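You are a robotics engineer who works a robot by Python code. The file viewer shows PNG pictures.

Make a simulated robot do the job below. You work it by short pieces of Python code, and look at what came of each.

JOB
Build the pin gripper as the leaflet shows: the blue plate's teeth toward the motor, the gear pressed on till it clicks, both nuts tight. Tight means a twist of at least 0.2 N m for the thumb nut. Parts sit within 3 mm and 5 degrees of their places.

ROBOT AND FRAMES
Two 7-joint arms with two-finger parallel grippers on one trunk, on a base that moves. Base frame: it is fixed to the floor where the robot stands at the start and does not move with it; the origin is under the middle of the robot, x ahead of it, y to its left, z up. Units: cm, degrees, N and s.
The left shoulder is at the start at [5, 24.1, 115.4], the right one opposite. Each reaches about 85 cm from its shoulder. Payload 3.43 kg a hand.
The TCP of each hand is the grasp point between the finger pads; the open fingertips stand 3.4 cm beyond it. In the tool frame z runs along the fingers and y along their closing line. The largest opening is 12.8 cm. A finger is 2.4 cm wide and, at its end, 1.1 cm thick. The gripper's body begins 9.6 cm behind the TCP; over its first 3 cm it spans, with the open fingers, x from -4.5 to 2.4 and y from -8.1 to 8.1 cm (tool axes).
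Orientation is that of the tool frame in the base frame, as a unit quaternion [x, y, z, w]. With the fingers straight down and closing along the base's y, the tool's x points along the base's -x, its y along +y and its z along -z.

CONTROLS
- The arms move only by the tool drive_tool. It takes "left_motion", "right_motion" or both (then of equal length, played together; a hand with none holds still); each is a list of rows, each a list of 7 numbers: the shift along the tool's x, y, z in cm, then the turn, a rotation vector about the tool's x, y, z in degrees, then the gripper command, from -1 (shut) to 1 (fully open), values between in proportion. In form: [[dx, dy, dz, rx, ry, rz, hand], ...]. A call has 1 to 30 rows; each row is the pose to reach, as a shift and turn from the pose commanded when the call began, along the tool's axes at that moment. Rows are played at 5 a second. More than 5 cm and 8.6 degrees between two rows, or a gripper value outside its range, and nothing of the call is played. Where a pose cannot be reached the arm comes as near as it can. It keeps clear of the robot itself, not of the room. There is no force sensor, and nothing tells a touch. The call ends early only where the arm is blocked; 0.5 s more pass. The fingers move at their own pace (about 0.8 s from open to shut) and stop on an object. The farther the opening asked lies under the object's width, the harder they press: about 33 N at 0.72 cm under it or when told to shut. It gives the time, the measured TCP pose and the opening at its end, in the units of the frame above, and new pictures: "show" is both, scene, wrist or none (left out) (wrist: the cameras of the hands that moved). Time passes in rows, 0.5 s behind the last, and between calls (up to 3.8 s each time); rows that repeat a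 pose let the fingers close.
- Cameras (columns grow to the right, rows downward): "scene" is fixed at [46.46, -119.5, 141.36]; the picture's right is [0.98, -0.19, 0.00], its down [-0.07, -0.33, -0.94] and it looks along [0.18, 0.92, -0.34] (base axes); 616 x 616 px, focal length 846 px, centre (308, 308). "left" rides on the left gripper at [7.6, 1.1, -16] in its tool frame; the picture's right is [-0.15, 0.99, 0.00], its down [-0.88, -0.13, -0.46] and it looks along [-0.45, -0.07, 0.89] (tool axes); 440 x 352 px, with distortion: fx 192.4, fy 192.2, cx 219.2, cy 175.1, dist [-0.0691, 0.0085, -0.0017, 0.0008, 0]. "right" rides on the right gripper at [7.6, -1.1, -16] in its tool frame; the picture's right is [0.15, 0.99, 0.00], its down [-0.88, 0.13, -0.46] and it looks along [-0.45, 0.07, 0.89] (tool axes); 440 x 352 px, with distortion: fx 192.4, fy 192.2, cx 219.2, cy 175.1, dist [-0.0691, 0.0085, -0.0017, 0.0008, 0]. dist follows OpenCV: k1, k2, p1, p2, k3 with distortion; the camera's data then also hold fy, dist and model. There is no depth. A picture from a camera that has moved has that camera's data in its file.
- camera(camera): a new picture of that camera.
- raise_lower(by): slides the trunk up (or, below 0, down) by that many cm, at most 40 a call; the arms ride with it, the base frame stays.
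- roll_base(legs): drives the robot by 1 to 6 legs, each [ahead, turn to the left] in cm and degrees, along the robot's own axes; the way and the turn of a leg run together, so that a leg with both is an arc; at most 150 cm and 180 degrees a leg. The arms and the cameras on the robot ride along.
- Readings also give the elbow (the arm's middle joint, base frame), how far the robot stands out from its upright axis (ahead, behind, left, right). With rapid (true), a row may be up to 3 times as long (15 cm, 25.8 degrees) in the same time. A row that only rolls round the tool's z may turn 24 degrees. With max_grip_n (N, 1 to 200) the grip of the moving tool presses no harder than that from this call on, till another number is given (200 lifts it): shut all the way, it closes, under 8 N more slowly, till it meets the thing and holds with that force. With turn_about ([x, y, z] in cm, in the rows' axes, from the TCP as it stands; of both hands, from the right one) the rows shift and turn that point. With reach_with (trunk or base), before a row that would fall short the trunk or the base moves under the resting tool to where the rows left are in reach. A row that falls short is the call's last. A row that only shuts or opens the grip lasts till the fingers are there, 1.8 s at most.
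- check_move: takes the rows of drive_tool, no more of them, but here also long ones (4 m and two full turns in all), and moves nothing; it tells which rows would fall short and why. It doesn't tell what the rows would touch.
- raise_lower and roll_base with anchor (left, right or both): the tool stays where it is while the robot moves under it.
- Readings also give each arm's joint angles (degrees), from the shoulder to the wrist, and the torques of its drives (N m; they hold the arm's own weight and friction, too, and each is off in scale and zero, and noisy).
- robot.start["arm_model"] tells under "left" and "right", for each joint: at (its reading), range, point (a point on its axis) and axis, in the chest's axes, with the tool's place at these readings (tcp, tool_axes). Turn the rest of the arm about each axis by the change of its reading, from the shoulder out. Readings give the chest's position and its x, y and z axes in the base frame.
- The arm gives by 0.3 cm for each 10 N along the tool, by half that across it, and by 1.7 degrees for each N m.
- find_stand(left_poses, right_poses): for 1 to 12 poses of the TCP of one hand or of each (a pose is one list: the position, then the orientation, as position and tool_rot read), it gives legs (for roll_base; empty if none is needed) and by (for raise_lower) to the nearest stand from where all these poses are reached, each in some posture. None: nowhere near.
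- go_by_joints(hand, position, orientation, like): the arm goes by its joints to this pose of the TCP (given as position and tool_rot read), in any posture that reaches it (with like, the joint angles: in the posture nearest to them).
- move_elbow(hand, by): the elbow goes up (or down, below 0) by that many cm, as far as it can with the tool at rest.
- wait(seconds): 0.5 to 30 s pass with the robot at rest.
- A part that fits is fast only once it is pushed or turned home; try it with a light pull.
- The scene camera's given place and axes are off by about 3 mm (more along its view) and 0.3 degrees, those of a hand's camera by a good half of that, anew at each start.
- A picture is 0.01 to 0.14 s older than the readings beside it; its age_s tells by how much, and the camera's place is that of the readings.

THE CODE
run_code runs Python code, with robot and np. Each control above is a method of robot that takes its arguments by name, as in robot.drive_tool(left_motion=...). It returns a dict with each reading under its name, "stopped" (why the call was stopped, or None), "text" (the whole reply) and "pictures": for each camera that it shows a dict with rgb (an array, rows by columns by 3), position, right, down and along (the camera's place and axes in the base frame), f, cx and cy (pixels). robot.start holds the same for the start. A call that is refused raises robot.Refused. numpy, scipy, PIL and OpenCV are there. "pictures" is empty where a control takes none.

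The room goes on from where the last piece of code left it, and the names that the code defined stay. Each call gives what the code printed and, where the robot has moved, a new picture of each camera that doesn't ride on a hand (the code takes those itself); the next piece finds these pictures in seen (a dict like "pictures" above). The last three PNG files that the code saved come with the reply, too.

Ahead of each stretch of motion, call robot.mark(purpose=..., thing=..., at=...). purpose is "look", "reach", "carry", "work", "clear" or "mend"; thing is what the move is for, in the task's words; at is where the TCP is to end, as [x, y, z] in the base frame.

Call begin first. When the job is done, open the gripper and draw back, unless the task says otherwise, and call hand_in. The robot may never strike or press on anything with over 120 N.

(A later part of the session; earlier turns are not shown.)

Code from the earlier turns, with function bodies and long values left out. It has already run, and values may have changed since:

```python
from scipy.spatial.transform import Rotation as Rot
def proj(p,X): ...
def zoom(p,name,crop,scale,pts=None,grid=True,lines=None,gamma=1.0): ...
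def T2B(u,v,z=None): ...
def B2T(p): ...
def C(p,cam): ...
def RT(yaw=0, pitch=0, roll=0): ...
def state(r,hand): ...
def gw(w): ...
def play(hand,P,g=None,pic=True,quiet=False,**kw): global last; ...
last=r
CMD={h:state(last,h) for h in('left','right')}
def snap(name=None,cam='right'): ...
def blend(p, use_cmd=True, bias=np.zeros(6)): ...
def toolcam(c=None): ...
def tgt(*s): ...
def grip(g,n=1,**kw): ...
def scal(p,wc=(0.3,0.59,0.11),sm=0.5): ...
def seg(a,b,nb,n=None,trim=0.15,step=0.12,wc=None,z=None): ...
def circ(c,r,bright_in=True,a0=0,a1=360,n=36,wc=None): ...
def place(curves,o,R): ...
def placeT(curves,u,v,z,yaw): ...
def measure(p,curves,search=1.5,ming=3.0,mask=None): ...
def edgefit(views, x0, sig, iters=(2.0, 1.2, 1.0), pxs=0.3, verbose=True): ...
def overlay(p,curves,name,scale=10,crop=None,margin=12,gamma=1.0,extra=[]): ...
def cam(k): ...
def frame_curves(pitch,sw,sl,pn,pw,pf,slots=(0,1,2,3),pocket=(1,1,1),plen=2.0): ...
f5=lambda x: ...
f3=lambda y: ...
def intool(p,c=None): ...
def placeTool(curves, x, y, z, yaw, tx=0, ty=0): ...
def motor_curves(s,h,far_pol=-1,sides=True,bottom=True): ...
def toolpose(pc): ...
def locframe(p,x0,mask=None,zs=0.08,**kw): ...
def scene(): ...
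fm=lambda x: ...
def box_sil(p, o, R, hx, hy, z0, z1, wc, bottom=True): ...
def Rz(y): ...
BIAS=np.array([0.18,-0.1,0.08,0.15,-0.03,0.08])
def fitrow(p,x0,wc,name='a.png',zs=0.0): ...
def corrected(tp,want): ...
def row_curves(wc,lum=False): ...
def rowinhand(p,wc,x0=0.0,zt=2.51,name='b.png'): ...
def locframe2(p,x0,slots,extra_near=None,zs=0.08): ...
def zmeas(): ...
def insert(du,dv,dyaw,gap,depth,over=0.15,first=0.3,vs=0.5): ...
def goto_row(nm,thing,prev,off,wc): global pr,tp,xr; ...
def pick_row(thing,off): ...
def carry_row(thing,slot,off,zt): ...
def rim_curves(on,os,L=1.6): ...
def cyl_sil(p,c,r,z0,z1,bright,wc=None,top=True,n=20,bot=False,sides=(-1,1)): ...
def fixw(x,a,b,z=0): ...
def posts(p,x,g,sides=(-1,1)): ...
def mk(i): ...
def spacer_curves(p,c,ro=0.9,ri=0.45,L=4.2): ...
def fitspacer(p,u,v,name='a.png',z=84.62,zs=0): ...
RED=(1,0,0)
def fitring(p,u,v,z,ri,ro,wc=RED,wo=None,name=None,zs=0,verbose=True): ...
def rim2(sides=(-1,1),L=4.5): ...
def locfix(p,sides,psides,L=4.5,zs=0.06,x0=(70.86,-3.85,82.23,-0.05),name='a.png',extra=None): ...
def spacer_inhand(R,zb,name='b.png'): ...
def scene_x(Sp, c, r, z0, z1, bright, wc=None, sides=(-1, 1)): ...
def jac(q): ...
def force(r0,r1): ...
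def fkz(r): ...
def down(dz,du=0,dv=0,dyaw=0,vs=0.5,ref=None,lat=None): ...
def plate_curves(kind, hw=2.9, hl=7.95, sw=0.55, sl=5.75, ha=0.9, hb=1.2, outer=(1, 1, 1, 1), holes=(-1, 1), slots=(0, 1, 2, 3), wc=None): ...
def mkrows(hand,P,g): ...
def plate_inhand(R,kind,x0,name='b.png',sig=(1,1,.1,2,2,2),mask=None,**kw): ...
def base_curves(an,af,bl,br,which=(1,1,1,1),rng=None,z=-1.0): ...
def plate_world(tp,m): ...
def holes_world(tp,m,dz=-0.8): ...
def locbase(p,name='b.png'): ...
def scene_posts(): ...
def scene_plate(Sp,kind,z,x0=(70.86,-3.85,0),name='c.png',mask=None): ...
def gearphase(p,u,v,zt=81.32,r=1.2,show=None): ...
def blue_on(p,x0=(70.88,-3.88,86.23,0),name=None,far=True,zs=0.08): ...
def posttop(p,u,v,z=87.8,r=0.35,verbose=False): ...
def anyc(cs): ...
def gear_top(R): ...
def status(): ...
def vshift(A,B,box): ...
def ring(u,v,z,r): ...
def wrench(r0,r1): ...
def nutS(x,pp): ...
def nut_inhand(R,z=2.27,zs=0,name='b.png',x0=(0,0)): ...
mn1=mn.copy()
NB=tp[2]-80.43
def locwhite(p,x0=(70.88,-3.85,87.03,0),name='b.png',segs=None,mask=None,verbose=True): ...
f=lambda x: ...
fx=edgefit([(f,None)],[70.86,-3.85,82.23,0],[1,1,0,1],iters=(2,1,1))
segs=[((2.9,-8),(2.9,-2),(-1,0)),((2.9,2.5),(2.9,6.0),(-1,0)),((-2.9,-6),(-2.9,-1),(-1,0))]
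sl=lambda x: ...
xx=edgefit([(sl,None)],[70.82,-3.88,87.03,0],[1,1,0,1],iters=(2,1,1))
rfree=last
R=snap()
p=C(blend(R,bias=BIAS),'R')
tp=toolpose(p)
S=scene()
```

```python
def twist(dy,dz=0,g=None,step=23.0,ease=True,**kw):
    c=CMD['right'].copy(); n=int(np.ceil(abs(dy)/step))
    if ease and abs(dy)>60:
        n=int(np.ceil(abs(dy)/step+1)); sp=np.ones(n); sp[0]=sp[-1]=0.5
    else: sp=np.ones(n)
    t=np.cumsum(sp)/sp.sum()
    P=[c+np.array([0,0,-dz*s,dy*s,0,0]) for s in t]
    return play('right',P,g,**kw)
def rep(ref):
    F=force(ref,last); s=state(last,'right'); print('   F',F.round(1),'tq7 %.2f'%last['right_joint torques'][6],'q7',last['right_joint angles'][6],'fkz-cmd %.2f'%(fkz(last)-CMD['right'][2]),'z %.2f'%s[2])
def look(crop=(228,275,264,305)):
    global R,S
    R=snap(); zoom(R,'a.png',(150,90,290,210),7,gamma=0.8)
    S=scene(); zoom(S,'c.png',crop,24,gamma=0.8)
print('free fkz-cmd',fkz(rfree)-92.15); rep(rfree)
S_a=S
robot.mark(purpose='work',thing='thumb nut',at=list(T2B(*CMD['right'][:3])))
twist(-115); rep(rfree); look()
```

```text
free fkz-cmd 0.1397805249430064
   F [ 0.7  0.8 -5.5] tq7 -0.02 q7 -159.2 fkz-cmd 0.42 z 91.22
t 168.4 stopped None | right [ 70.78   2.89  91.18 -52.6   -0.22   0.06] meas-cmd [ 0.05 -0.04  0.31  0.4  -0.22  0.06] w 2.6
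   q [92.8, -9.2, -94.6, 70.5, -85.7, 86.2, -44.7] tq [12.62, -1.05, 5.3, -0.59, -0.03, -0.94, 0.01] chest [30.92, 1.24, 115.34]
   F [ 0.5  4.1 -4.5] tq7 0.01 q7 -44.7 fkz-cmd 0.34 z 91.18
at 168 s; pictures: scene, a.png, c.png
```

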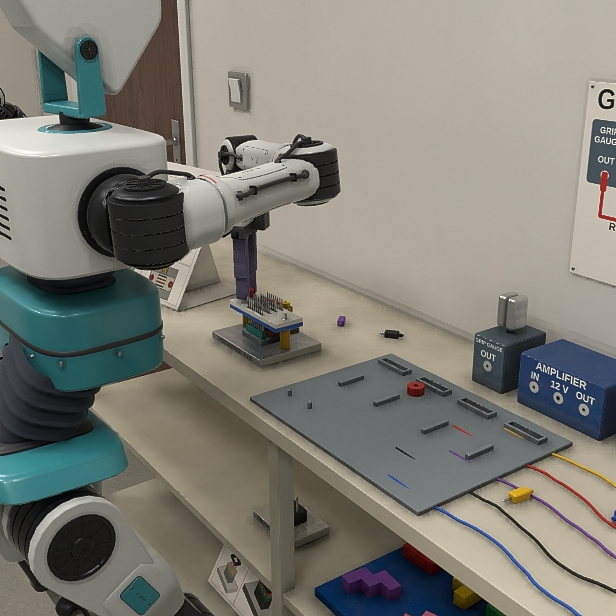

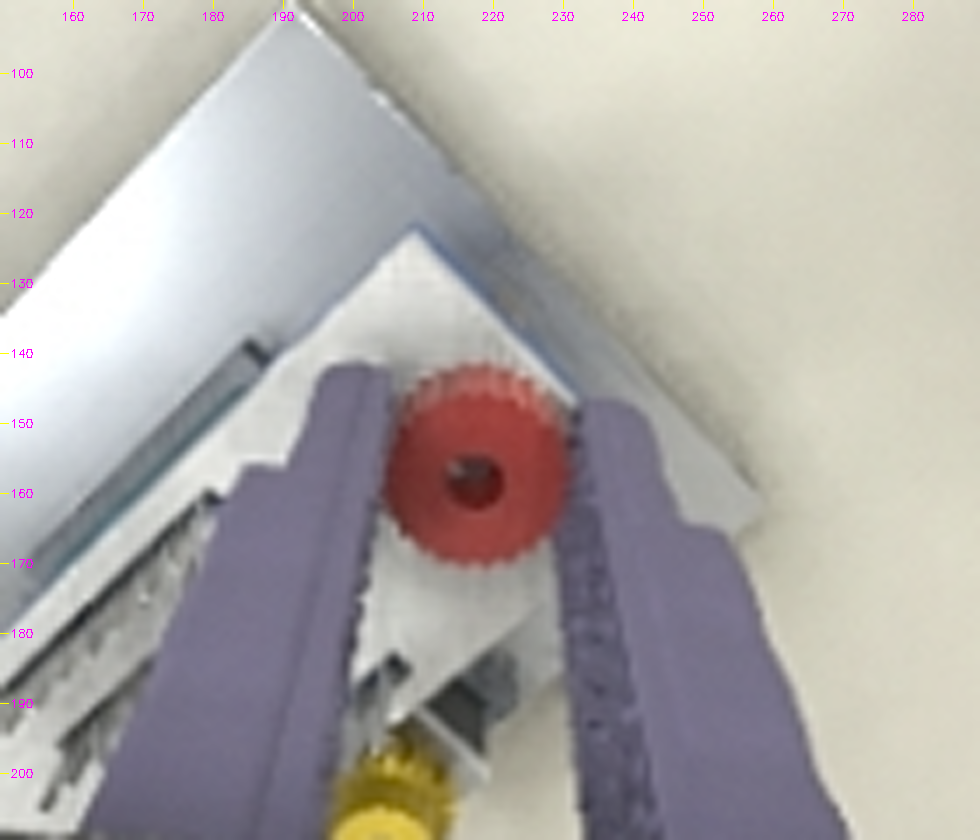

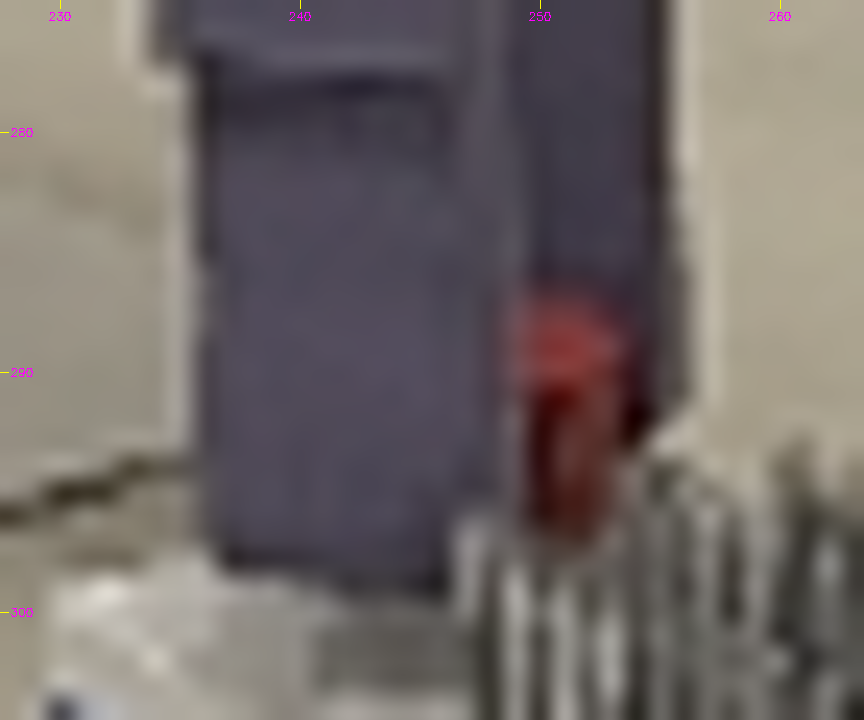

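```python
def basefit(S,name=None):
    Sc=C(S,'S')
    def f(x):
        cs=[seg((-6.7,-8.4,-1),(-6.7,8.4,-1),(1,0,0),n=40,trim=.5),seg((-6.7,-8.4,-1),(6.7,-8.4,-1),(0,1,0),n=40,trim=.5),
            seg((6.7,-8.4,-1),(6.7,-3,-1),(1,0,0),n=20,trim=.3),seg((-6.7,8.4,-1),(-2,8.4,-1),(0,1,0),n=20,trim=.3),
            seg((-6.7,-8.4,-2.2),(6.7,-8.4,-2.2),(0,-1,0),n=30,trim=.5),seg((-6.7,-8.4,-2.2),(-6.7,8.4,-2.2),(-1,0,0),n=30,trim=.5)]
        for c in cs: c['any']=True
        return Sc,placeT(cs,*x)
    x=edgefit([(f,None)],[70.87,-3.87,82.23,0],[1,1,0,2],iters=(2,1.2,1),verbose=False)
    if name: overlay(*f(x),name)
    return x
print('base before',basefit(S_a),'now',basefit(S))
twist(-206); rep(rfree); look(); print('base',basefit(S,'b.png'))
```

```text
base before [70.915 -3.623 82.23  -0.159] now [70.914 -3.625 82.23  -0.128]
t 170.7 stopped None | right [ 70.81   2.79  91.16 101.08  -0.05   0.15] meas-cmd [ 0.08 -0.14  0.29  0.08 -0.05  0.15] w 2.6
   q [98.2, -10.1, -101.5, 70.2, -77.7, 80.8, 160.6] tq [13.44, 1.68, 5.25, -2.11, -0.62, -0.77, -0.06] chest [30.92, 1.26, 115.14]
   F [ 3.4  2.8 -2.8] tq7 -0.06 q7 160.6 fkz-cmd 0.16 z 91.16
base [70.916 -3.623 82.23  -0.145]
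at 171 s; pictures: scene, a.png, c.png, b.png
```

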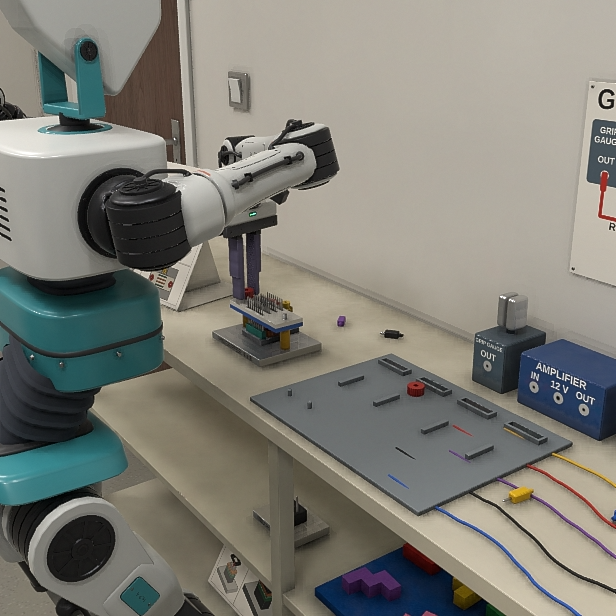

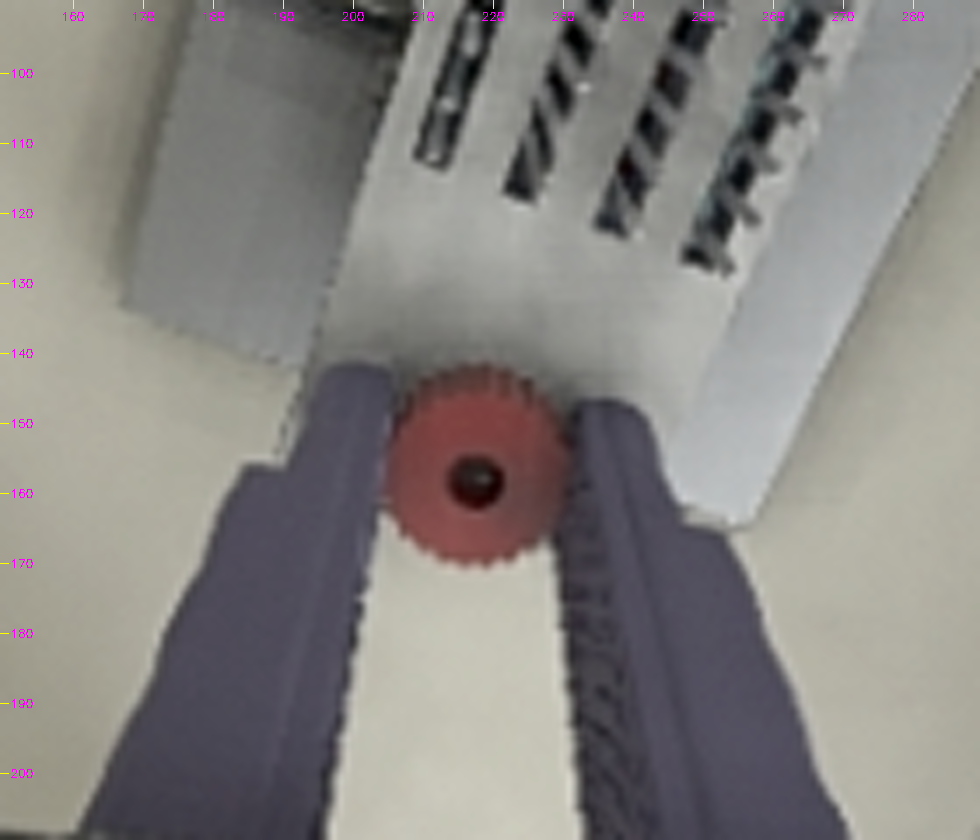

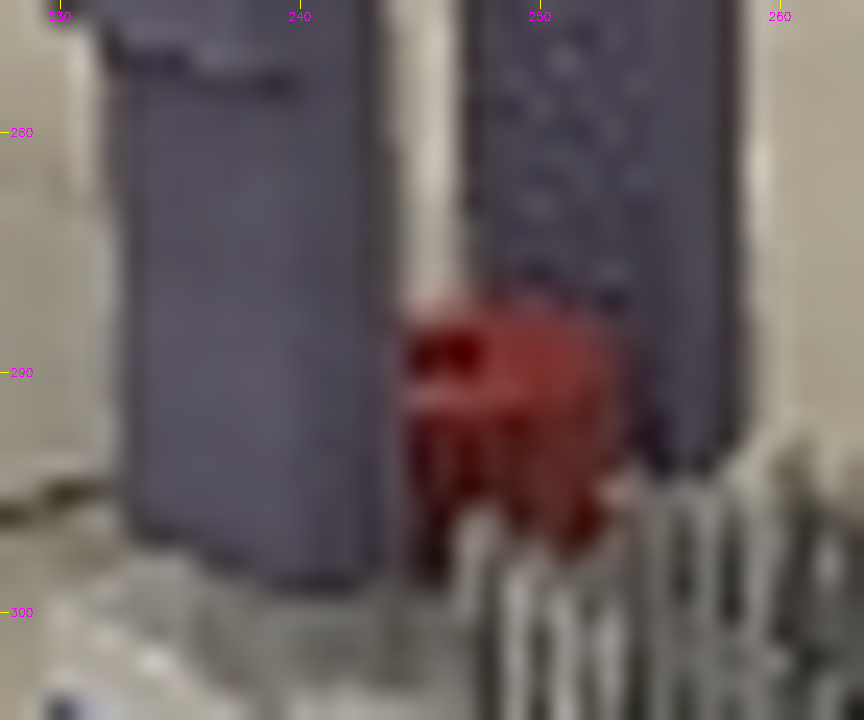

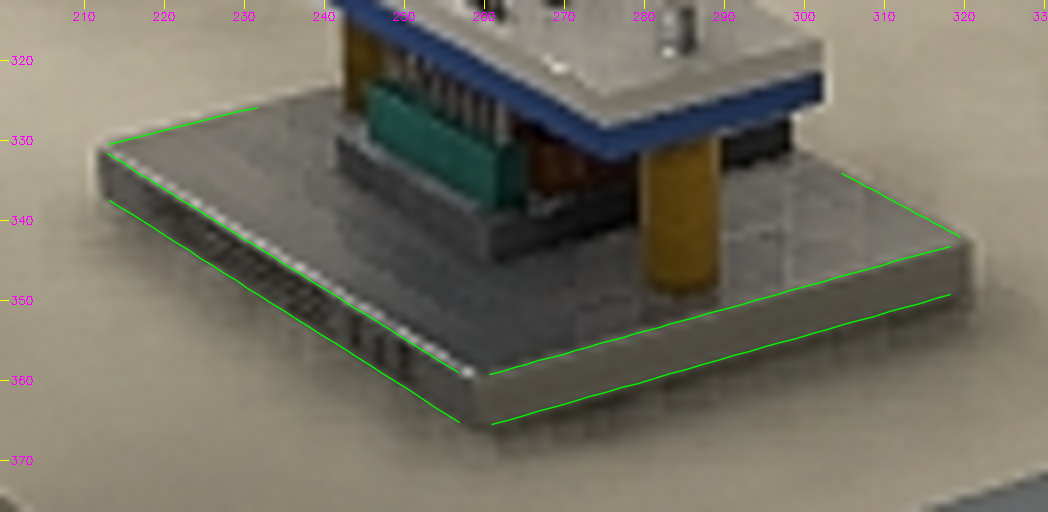

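```python
def rows_roll(c,dy,shift=(0,0,0),step=23.5,first=8.0,lastr=8.0):
    # first row carries the small shift; the others only roll
    s=np.sign(dy); mid=abs(dy)-first-lastr; n=int(np.ceil(mid/step))
    a=np.cumsum([first]+[mid/n]*n+[lastr])*s
    return [c+np.array([shift[0],shift[1],shift[2],y,0,0]) for y in a]
def unwind(toyaw,shift=(0,0,0),w=3.5):
    c=CMD['right'].copy(); P=[c]+rows_roll(c,toyaw-c[3],shift)
    return play('right',P,[gw(w)]*len(P))
def nut_rel(R,x0,name='b.png',zs=0):
    # nut's bore and far rim in the tool frame
    t=intool(R)
    def f(x):
        cs=[circ((0,0,0),x[3],False,wc=RED,n=24)]+[circ((0,0,0),x[4],False,a0=-55,a1=55,wc=(0,1,0),n=20)]
        return t,place(cs,np.array(x[:3]),Rot.from_quat([0,1,0,0]))
    x=edgefit([(f,None)],x0,[.5,.5,zs,.1,.1],iters=(2,1.2,1)); overlay(*f(x),name); return x
robot.mark(purpose='work',thing='thumb nut',at=list(T2B(*CMD['right'][:3])))
unwind(66,shift=(-0.02,-0.05,0.3)); rfree1=last; rep(rfree)
look(); S_b=S
p=C(blend(R,bias=BIAS),'R'); tp=toolpose(p); print(tp)
x=nut_rel(R,[0,0,tp[2]-88.8,0.4,1.38])
```

```text
t 174.9 stopped None | right [70.9   2.72 91.31 66.49 -0.08  0.08] meas-cmd [ 0.19 -0.17  0.14  0.49 -0.08  0.08] w 3.5
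   q [91.7, -9.0, -92.7, 70.6, -87.3, 87.6, -163.7] tq [13.21, 0.72, 6.26, -0.82, -0.04, 0.06, -0.06] chest [30.94, 1.3, 115.14]
   F [-0.  -0.1  1.1] tq7 -0.06 q7 -163.7 fkz-cmd 0.09 z 91.31
[70.931  2.759 91.263 66.331 -0.049  0.06 ]
edges used 44 of 44 rms px 0.10 
 x [0.028 0.008 2.463 0.411 1.346] 
 sd [0.02  0.016 0.    0.014 0.023]
at 175 s; pictures: scene, a.png, c.png, b.png
```

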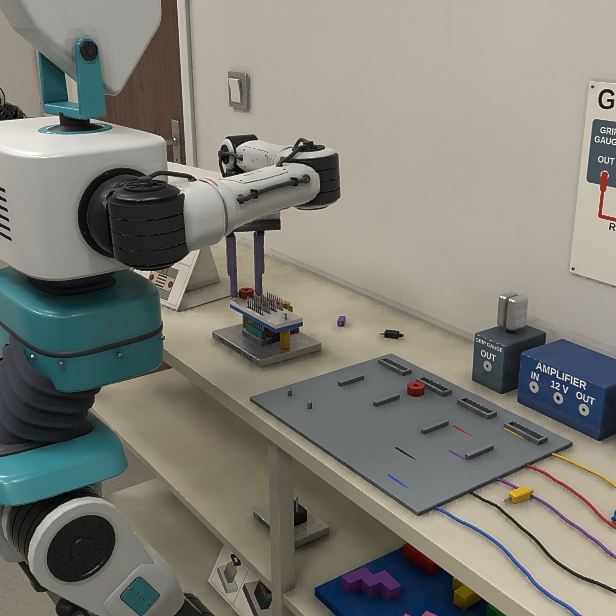

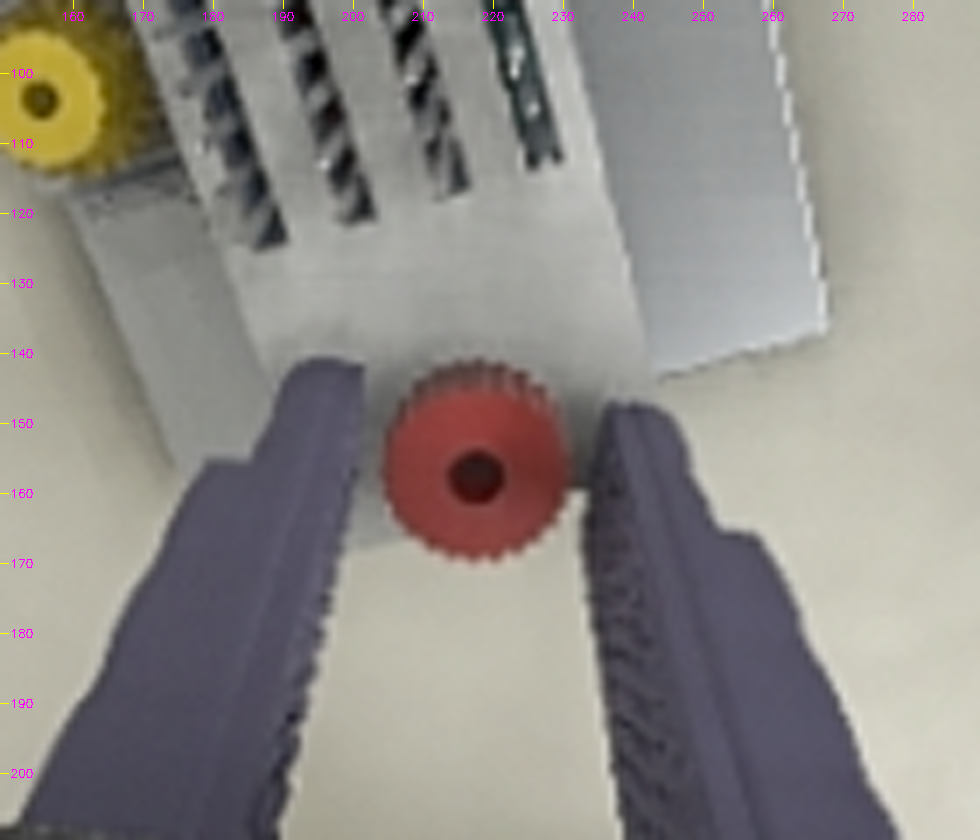

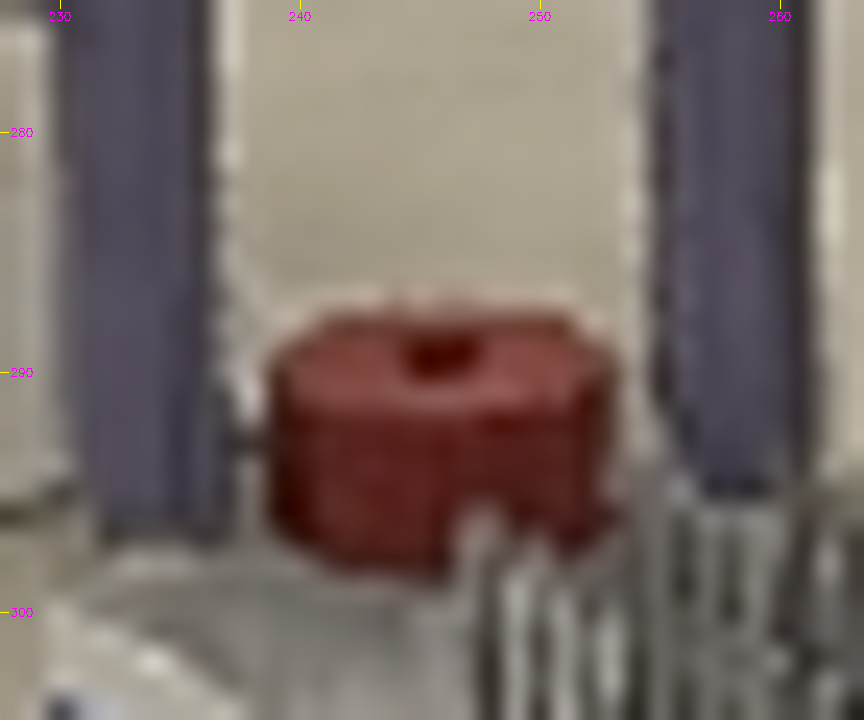

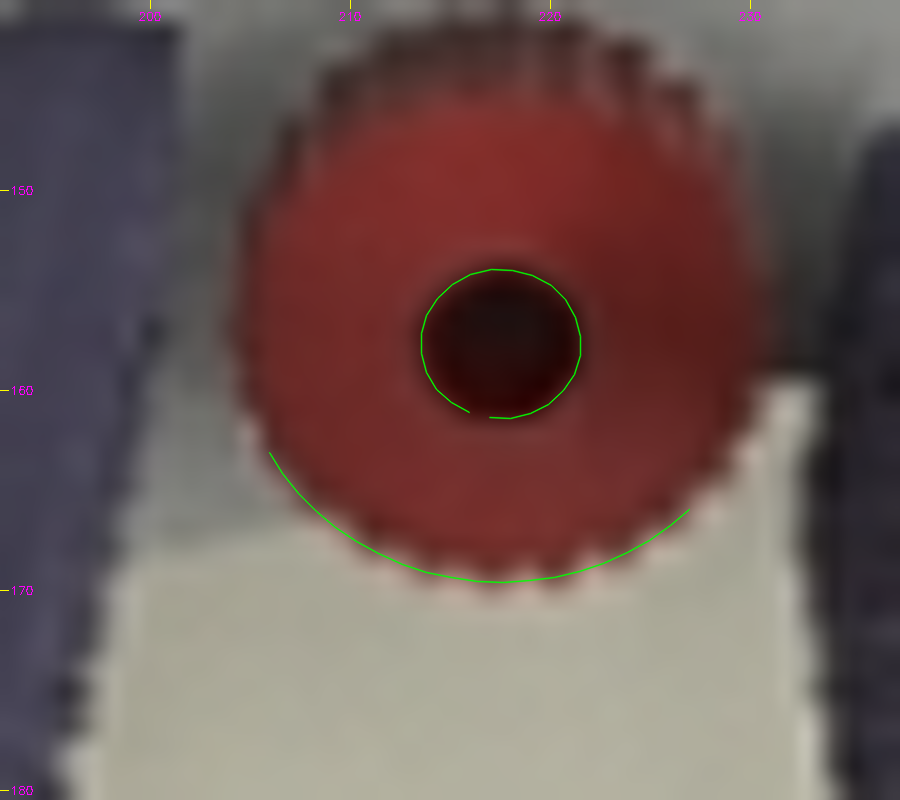

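```python
def nut_h(S,uv,z0,name=None):
    Sc=C(S,'S')
    def f(x):
        c=T2B(uv[0]+x[0]*0.82,uv[1]-x[0]*0.57,x[1]); d=Sc['position'][:2]-c[:2]; a=np.degrees(np.arctan2(d[1],d[0]))
        return Sc,[circ(c,x[2],False,wc=RED,n=16),circ(c,1.37,False,a+180-60,a+180+60,n=20,wc=(0,1,0)),circ(c,1.37,True,a-50,a+50,n=16,wc=(0,.5,.5))]
    x=edgefit([(f,None)],[0,z0,0.4],[.5,.5,.1],iters=(1.5,1,1),verbose=False)
    if name: overlay(*f(x),name)
    return x
PFm=(70.87,2.73)
print('first contact',nut_h(S_a,PFm,88.9,'a.png'),'after stroke 1',nut_h(S_b,PFm,88.8,'b.png'))
def stroke(toyaw,dz=0.12,f=15):
    c=CMD['right'].copy(); P=[c]+rows_roll(c,toyaw-c[3],(0,0,-dz))
    return play('right',P,[-1]*len(P),max_grip_n=f)
stroke(-262); rep(rfree1)
R=snap(); zoom(R,'c.png',(150,90,290,210),7,gamma=0.8); S=scene(); print('base',basefit(S))
```

```text
first contact [-0.049 88.885  0.395] after stroke 1 [-0.017 88.758  0.34 ]
t 179.4 stopped None | right [70.83  2.78 91.29 97.85  0.    0.  ] meas-cmd [ 0.12 -0.1   0.24 -0.15  0.    0.  ] w 2.55
   q [97.7, -9.8, -100.9, 70.7, -78.6, 81.1, 164.1] tq [13.91, 1.17, 5.89, -1.6, -0.13, 0.0, -0.04] chest [31.02, 1.27, 115.42]
   F [ 0.8  0.  -0.2] tq7 -0.04 q7 164.1 fkz-cmd 0.20 z 91.29
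base [70.915 -3.622 82.23  -0.145]
at 179 s; pictures: scene, a.png, b.png, c.png
```

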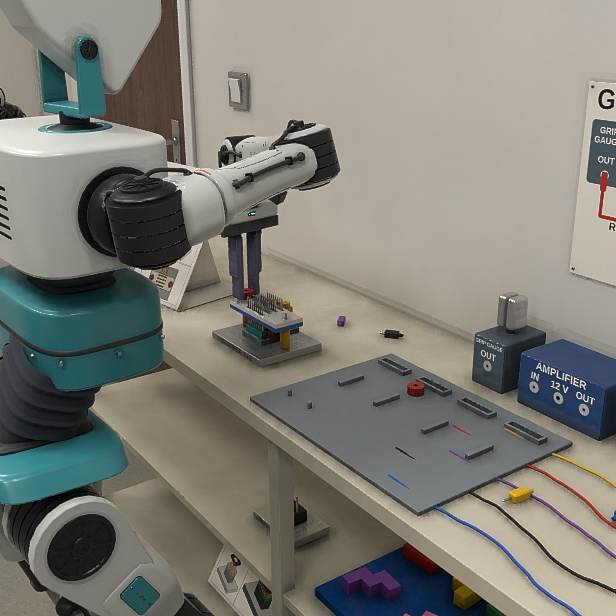

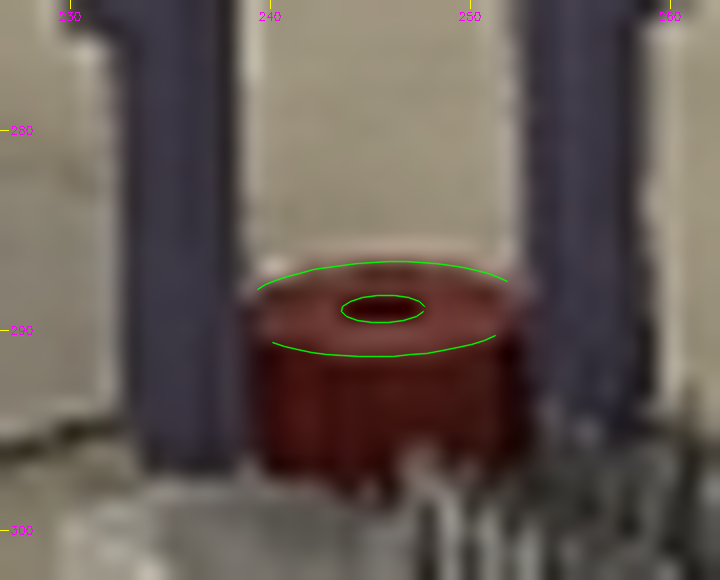

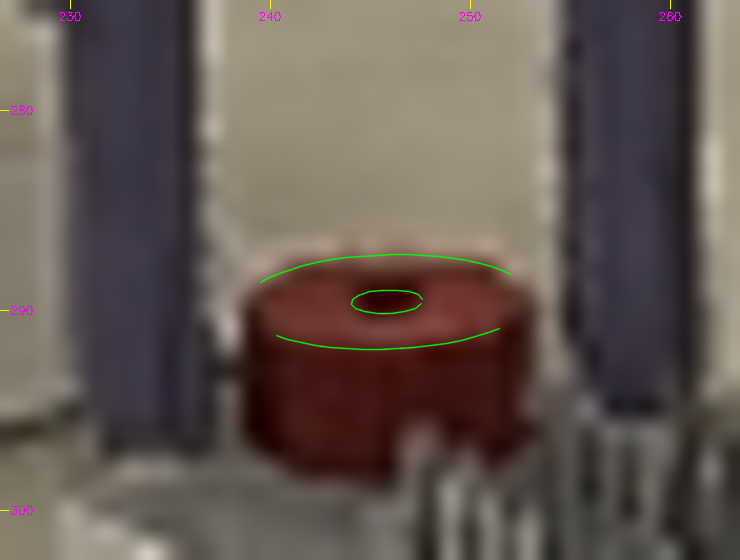

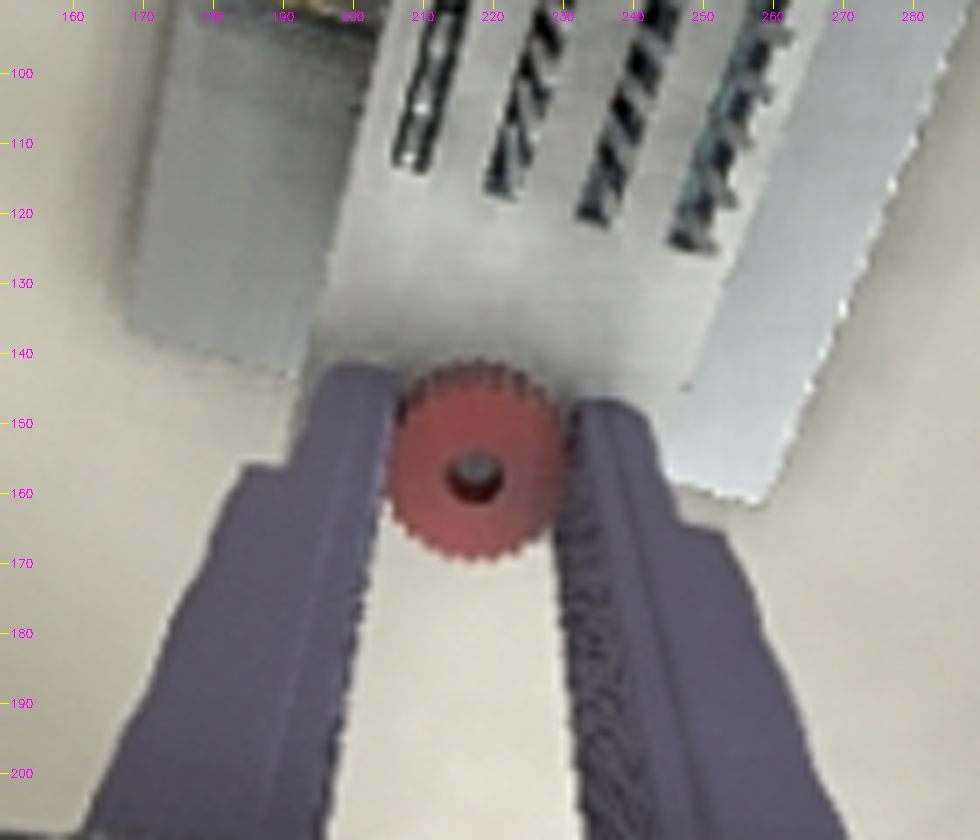

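```python
unwind(66,shift=(0,0,0.03)); rfree1=last; rep(rfree)
look(); S_c=S
print(nut_h(S,PFm,88.65,'b.png'))
p=C(blend(R,bias=BIAS),'R'); tp=toolpose(p); print(tp)
```

```text
t 183.6 stopped None | right [70.79  2.8  91.24 66.16  0.   -0.32] meas-cmd [ 0.08 -0.08  0.16  0.16  0.   -0.32] w 3.46
   q [91.6, -9.1, -93.0, 70.7, -87.7, 87.5, -163.4] tq [14.29, -0.5, 5.7, -0.94, -0.04, 0.1, -0.01] chest [31.02, 1.27, 115.42]
   F [-0.1 -0.2  0.4] tq7 -0.01 q7 -163.4 fkz-cmd 0.24 z 91.24
[-0.038 88.669  0.415]
[70.883  2.774 91.216 66.154 -0.014 -0.179]
at 184 s; pictures: scene, a.png, c.png, b.png
```

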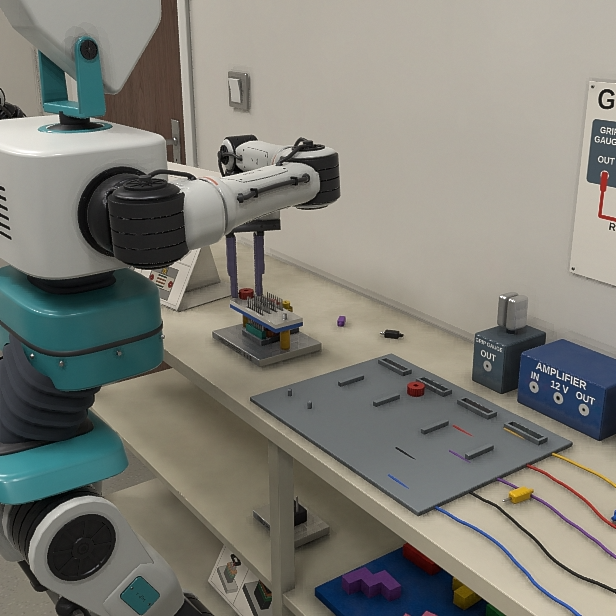

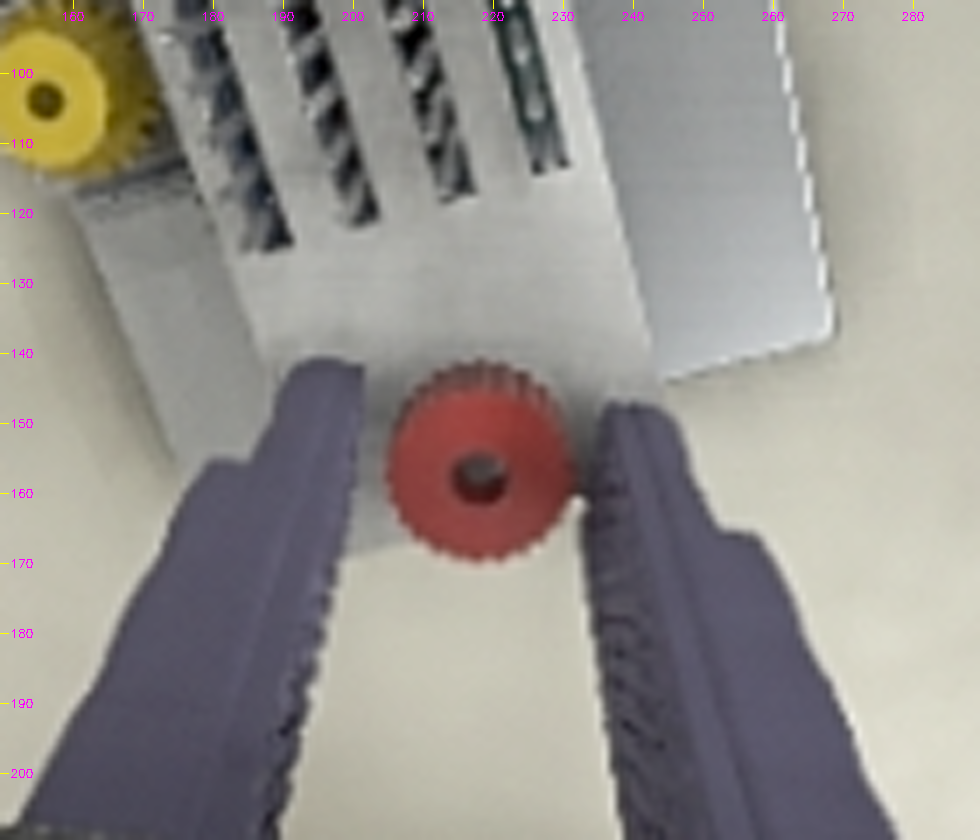

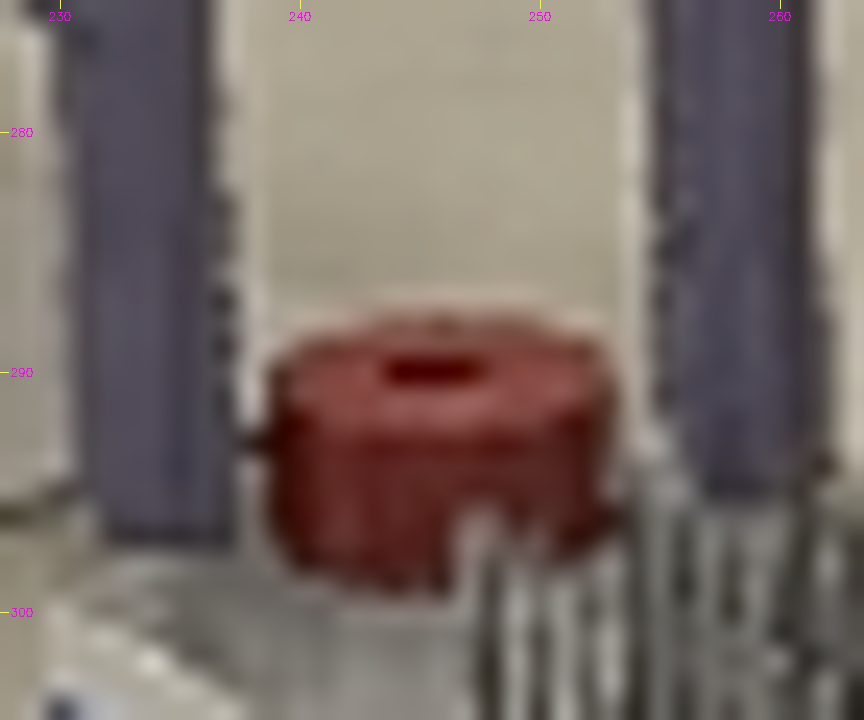

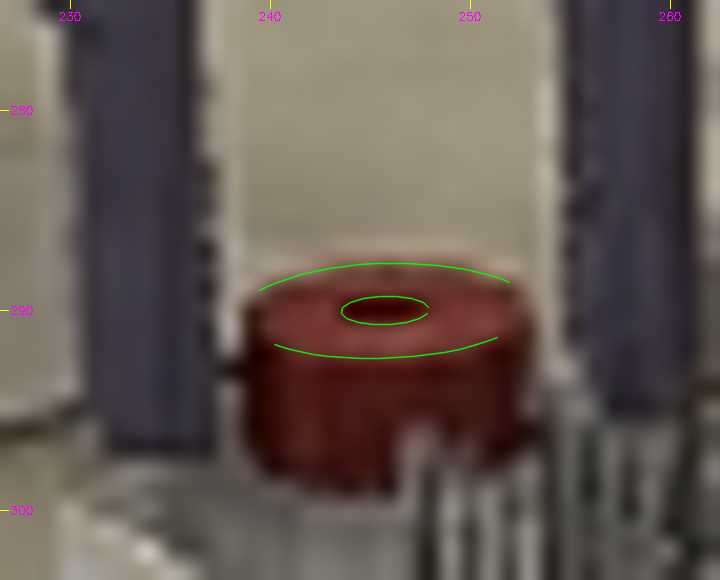

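```python
def part(dy,dz,close=False,f=None):
    c=CMD['right'].copy(); P=([c] if close else [])+rows_roll(c,dy,(0,0,-dz))
    kw=dict(max_grip_n=f) if f else {}
    return play('right',P,[-1]*len(P),quiet=True,**kw)
def ylag(): return (state(last,'right')[3]-CMD['right'][3]+180)%360-180
for i in range(3):
    part(-109.3,0.06 if i==0 else 0.03,close=(i==0),f=9)
    rep(rfree1); S=scene(); b=basefit(S); print('   yaw',CMD['right'][3],'lag %.2f'%ylag(),'w',last['right_gripper_width'],'base',b)
    if abs(last['right_joint torques'][6])>0.12 or abs(b[3]+0.14)>0.5: break
look()
```

```text
F [0.3 0.6 0.9] tq7 -0.01 q7 -53.9 fkz-cmd 0.22 z 91.20
   yaw -43.3 lag 0.07 w 2.48 base [70.914 -3.628 82.23  -0.127]
   F [ 2.6  1.9 -0.6] tq7 0.09 q7 55.0 fkz-cmd 0.23 z 91.06
   yaw -152.6 lag -0.22 w 2.48 base [70.914 -3.627 82.23  -0.157]
   F [-0.2  0.1  0.1] tq7 -0.01 q7 164.2 fkz-cmd 0.23 z 91.02
   yaw -261.9 lag -0.25 w 2.48 base [70.917 -3.627 82.23  -0.125]
at 189 s; pictures: scene, a.png, c.png
```

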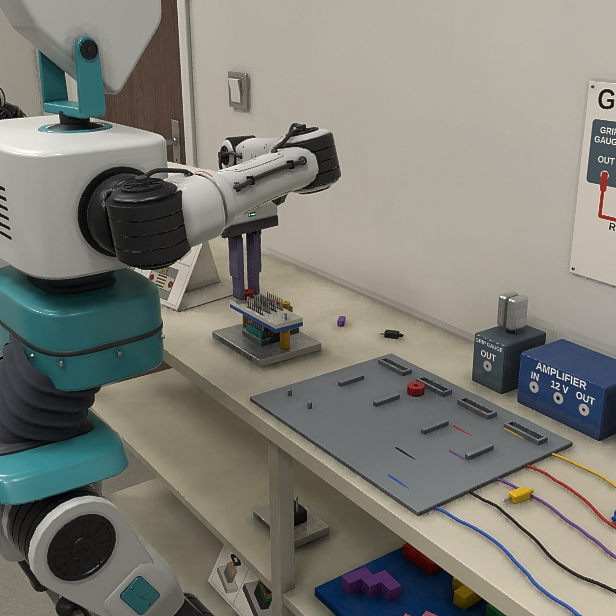

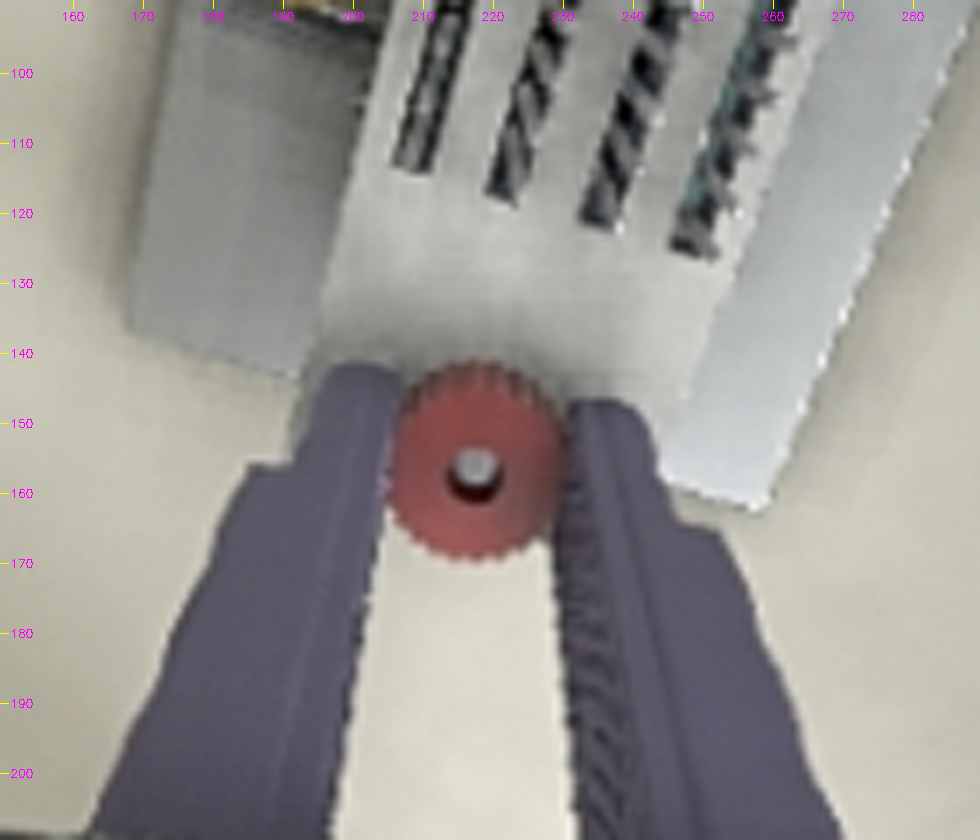

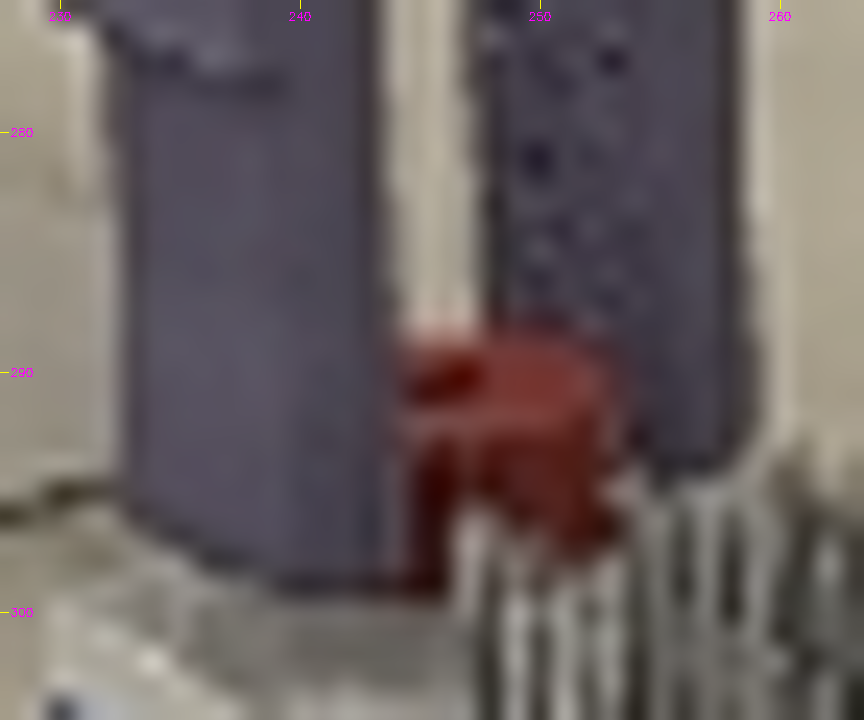

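```python
unwind(66,shift=(0,0,0.0)); rfree1=last; rep(rfree)
look(); S_d=S
print(nut_h(S,PFm,88.55,'b.png'))
p=C(blend(R,bias=BIAS),'R'); tp=toolpose(p); print(tp)
```

```text
t 193.7 stopped None | right [70.87  2.75 91.04 66.16 -0.16 -0.32] meas-cmd [ 0.16 -0.13  0.08  0.16 -0.16 -0.32] w 3.49
   q [91.4, -9.1, -92.9, 70.7, -88.0, 87.5, -163.3] tq [14.04, -0.51, 6.37, -0.59, 0.07, 0.07, 0.05] chest [31.02, 1.27, 115.42]
   F [-0.6  0.   1.8] tq7 0.05 q7 -163.3 fkz-cmd 0.28 z 91.04
[-0.039 88.547  0.411]
[70.853  2.787 91.089 66.209 -0.082 -0.208]
at 194 s; pictures: scene, a.png, c.png, b.png
```

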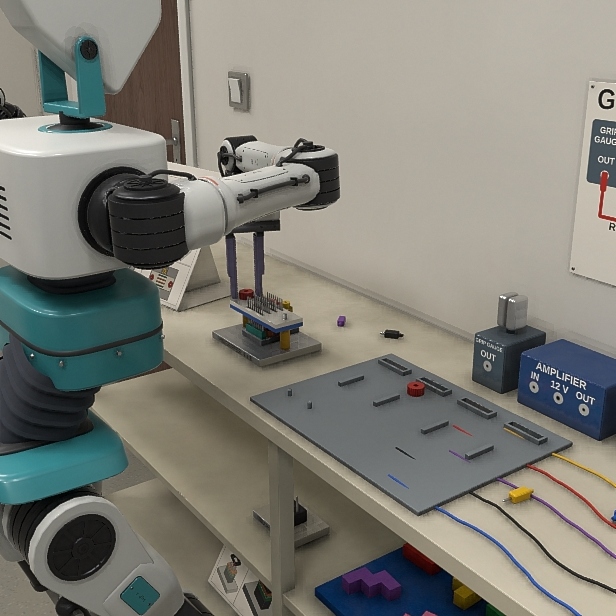

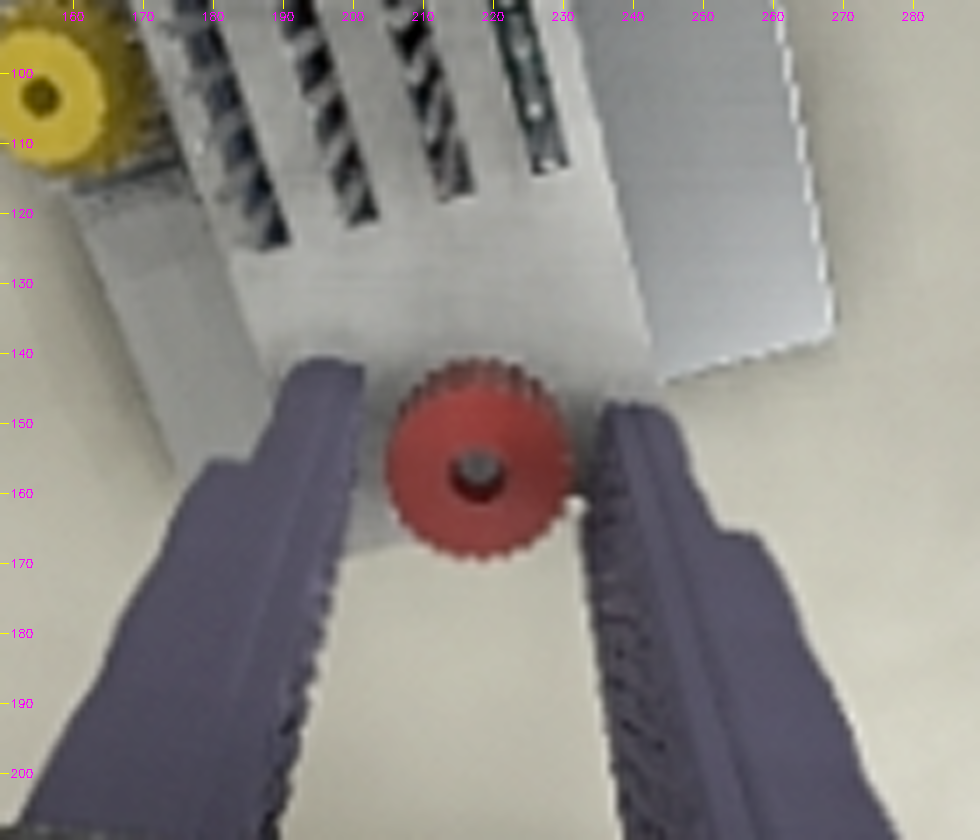

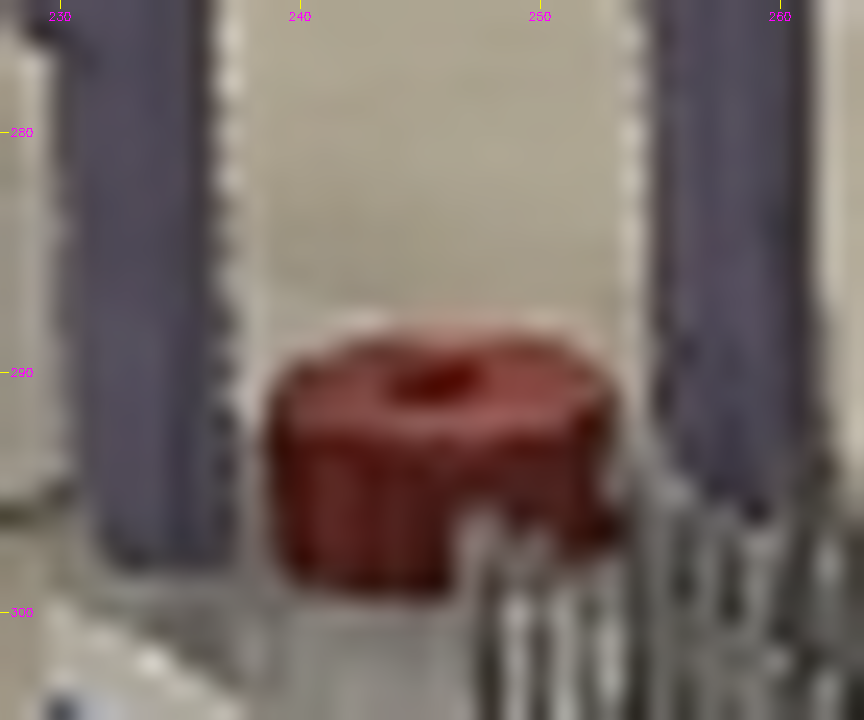

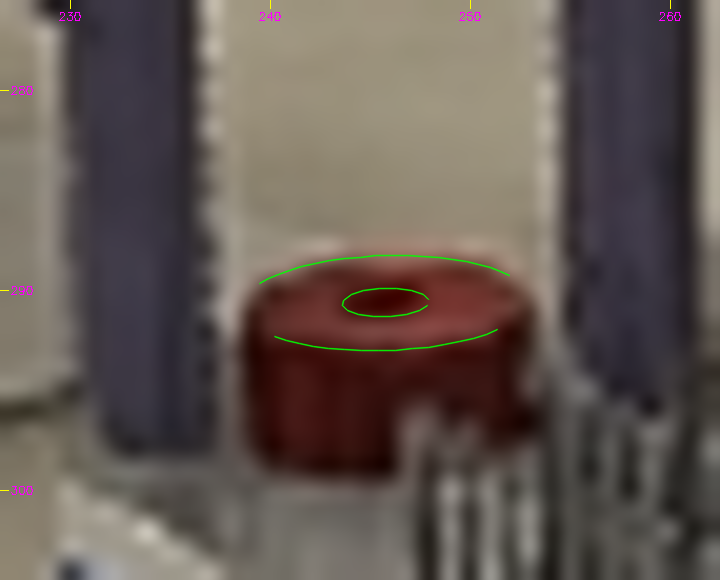

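```python
CMD['right']=CMD['right'].copy()
for i in range(4):
    part(-82,0.05 if i==0 else 0.025,close=(i==0),f=9)
    rep(rfree1); S=scene(); b=basefit(S); print('   yaw',CMD['right'][3],'lag %.2f'%ylag(),'w',last['right_gripper_width'],'base',b)
    if abs(last['right_joint torques'][6])>0.11 or abs(b[3]+0.14)>0.5: break
look()
```

```text
F [ 0.7  0.5 -1.3] tq7 0.05 q7 -80.8 fkz-cmd 0.30 z 91.02
   yaw -15.999999999999943 lag -0.20 w 2.63 base [70.918 -3.63  82.23  -0.117]
   F [ 2.1  2.6 -1.3] tq7 0.08 q7 1.1 fkz-cmd 0.24 z 91.23
   yaw -97.99999999999994 lag -0.47 w 2.61 base [70.914 -3.622 82.23  -0.157]
   F [ 2.8 -1.  -0.7] tq7 0.02 q7 82.7 fkz-cmd 0.30 z 91.20
   yaw -179.99999999999994 lag -0.10 w 2.6 base [70.917 -3.625 82.23  -0.121]
   F [ 3.   2.8 -1.4] tq7 0.01 q7 164.5 fkz-cmd 0.18 z 90.89
   yaw -261.99999999999994 lag -0.41 w 2.49 base [70.916 -3.623 82.23  -0.134]
at 201 s; pictures: scene, a.png, c.png
```

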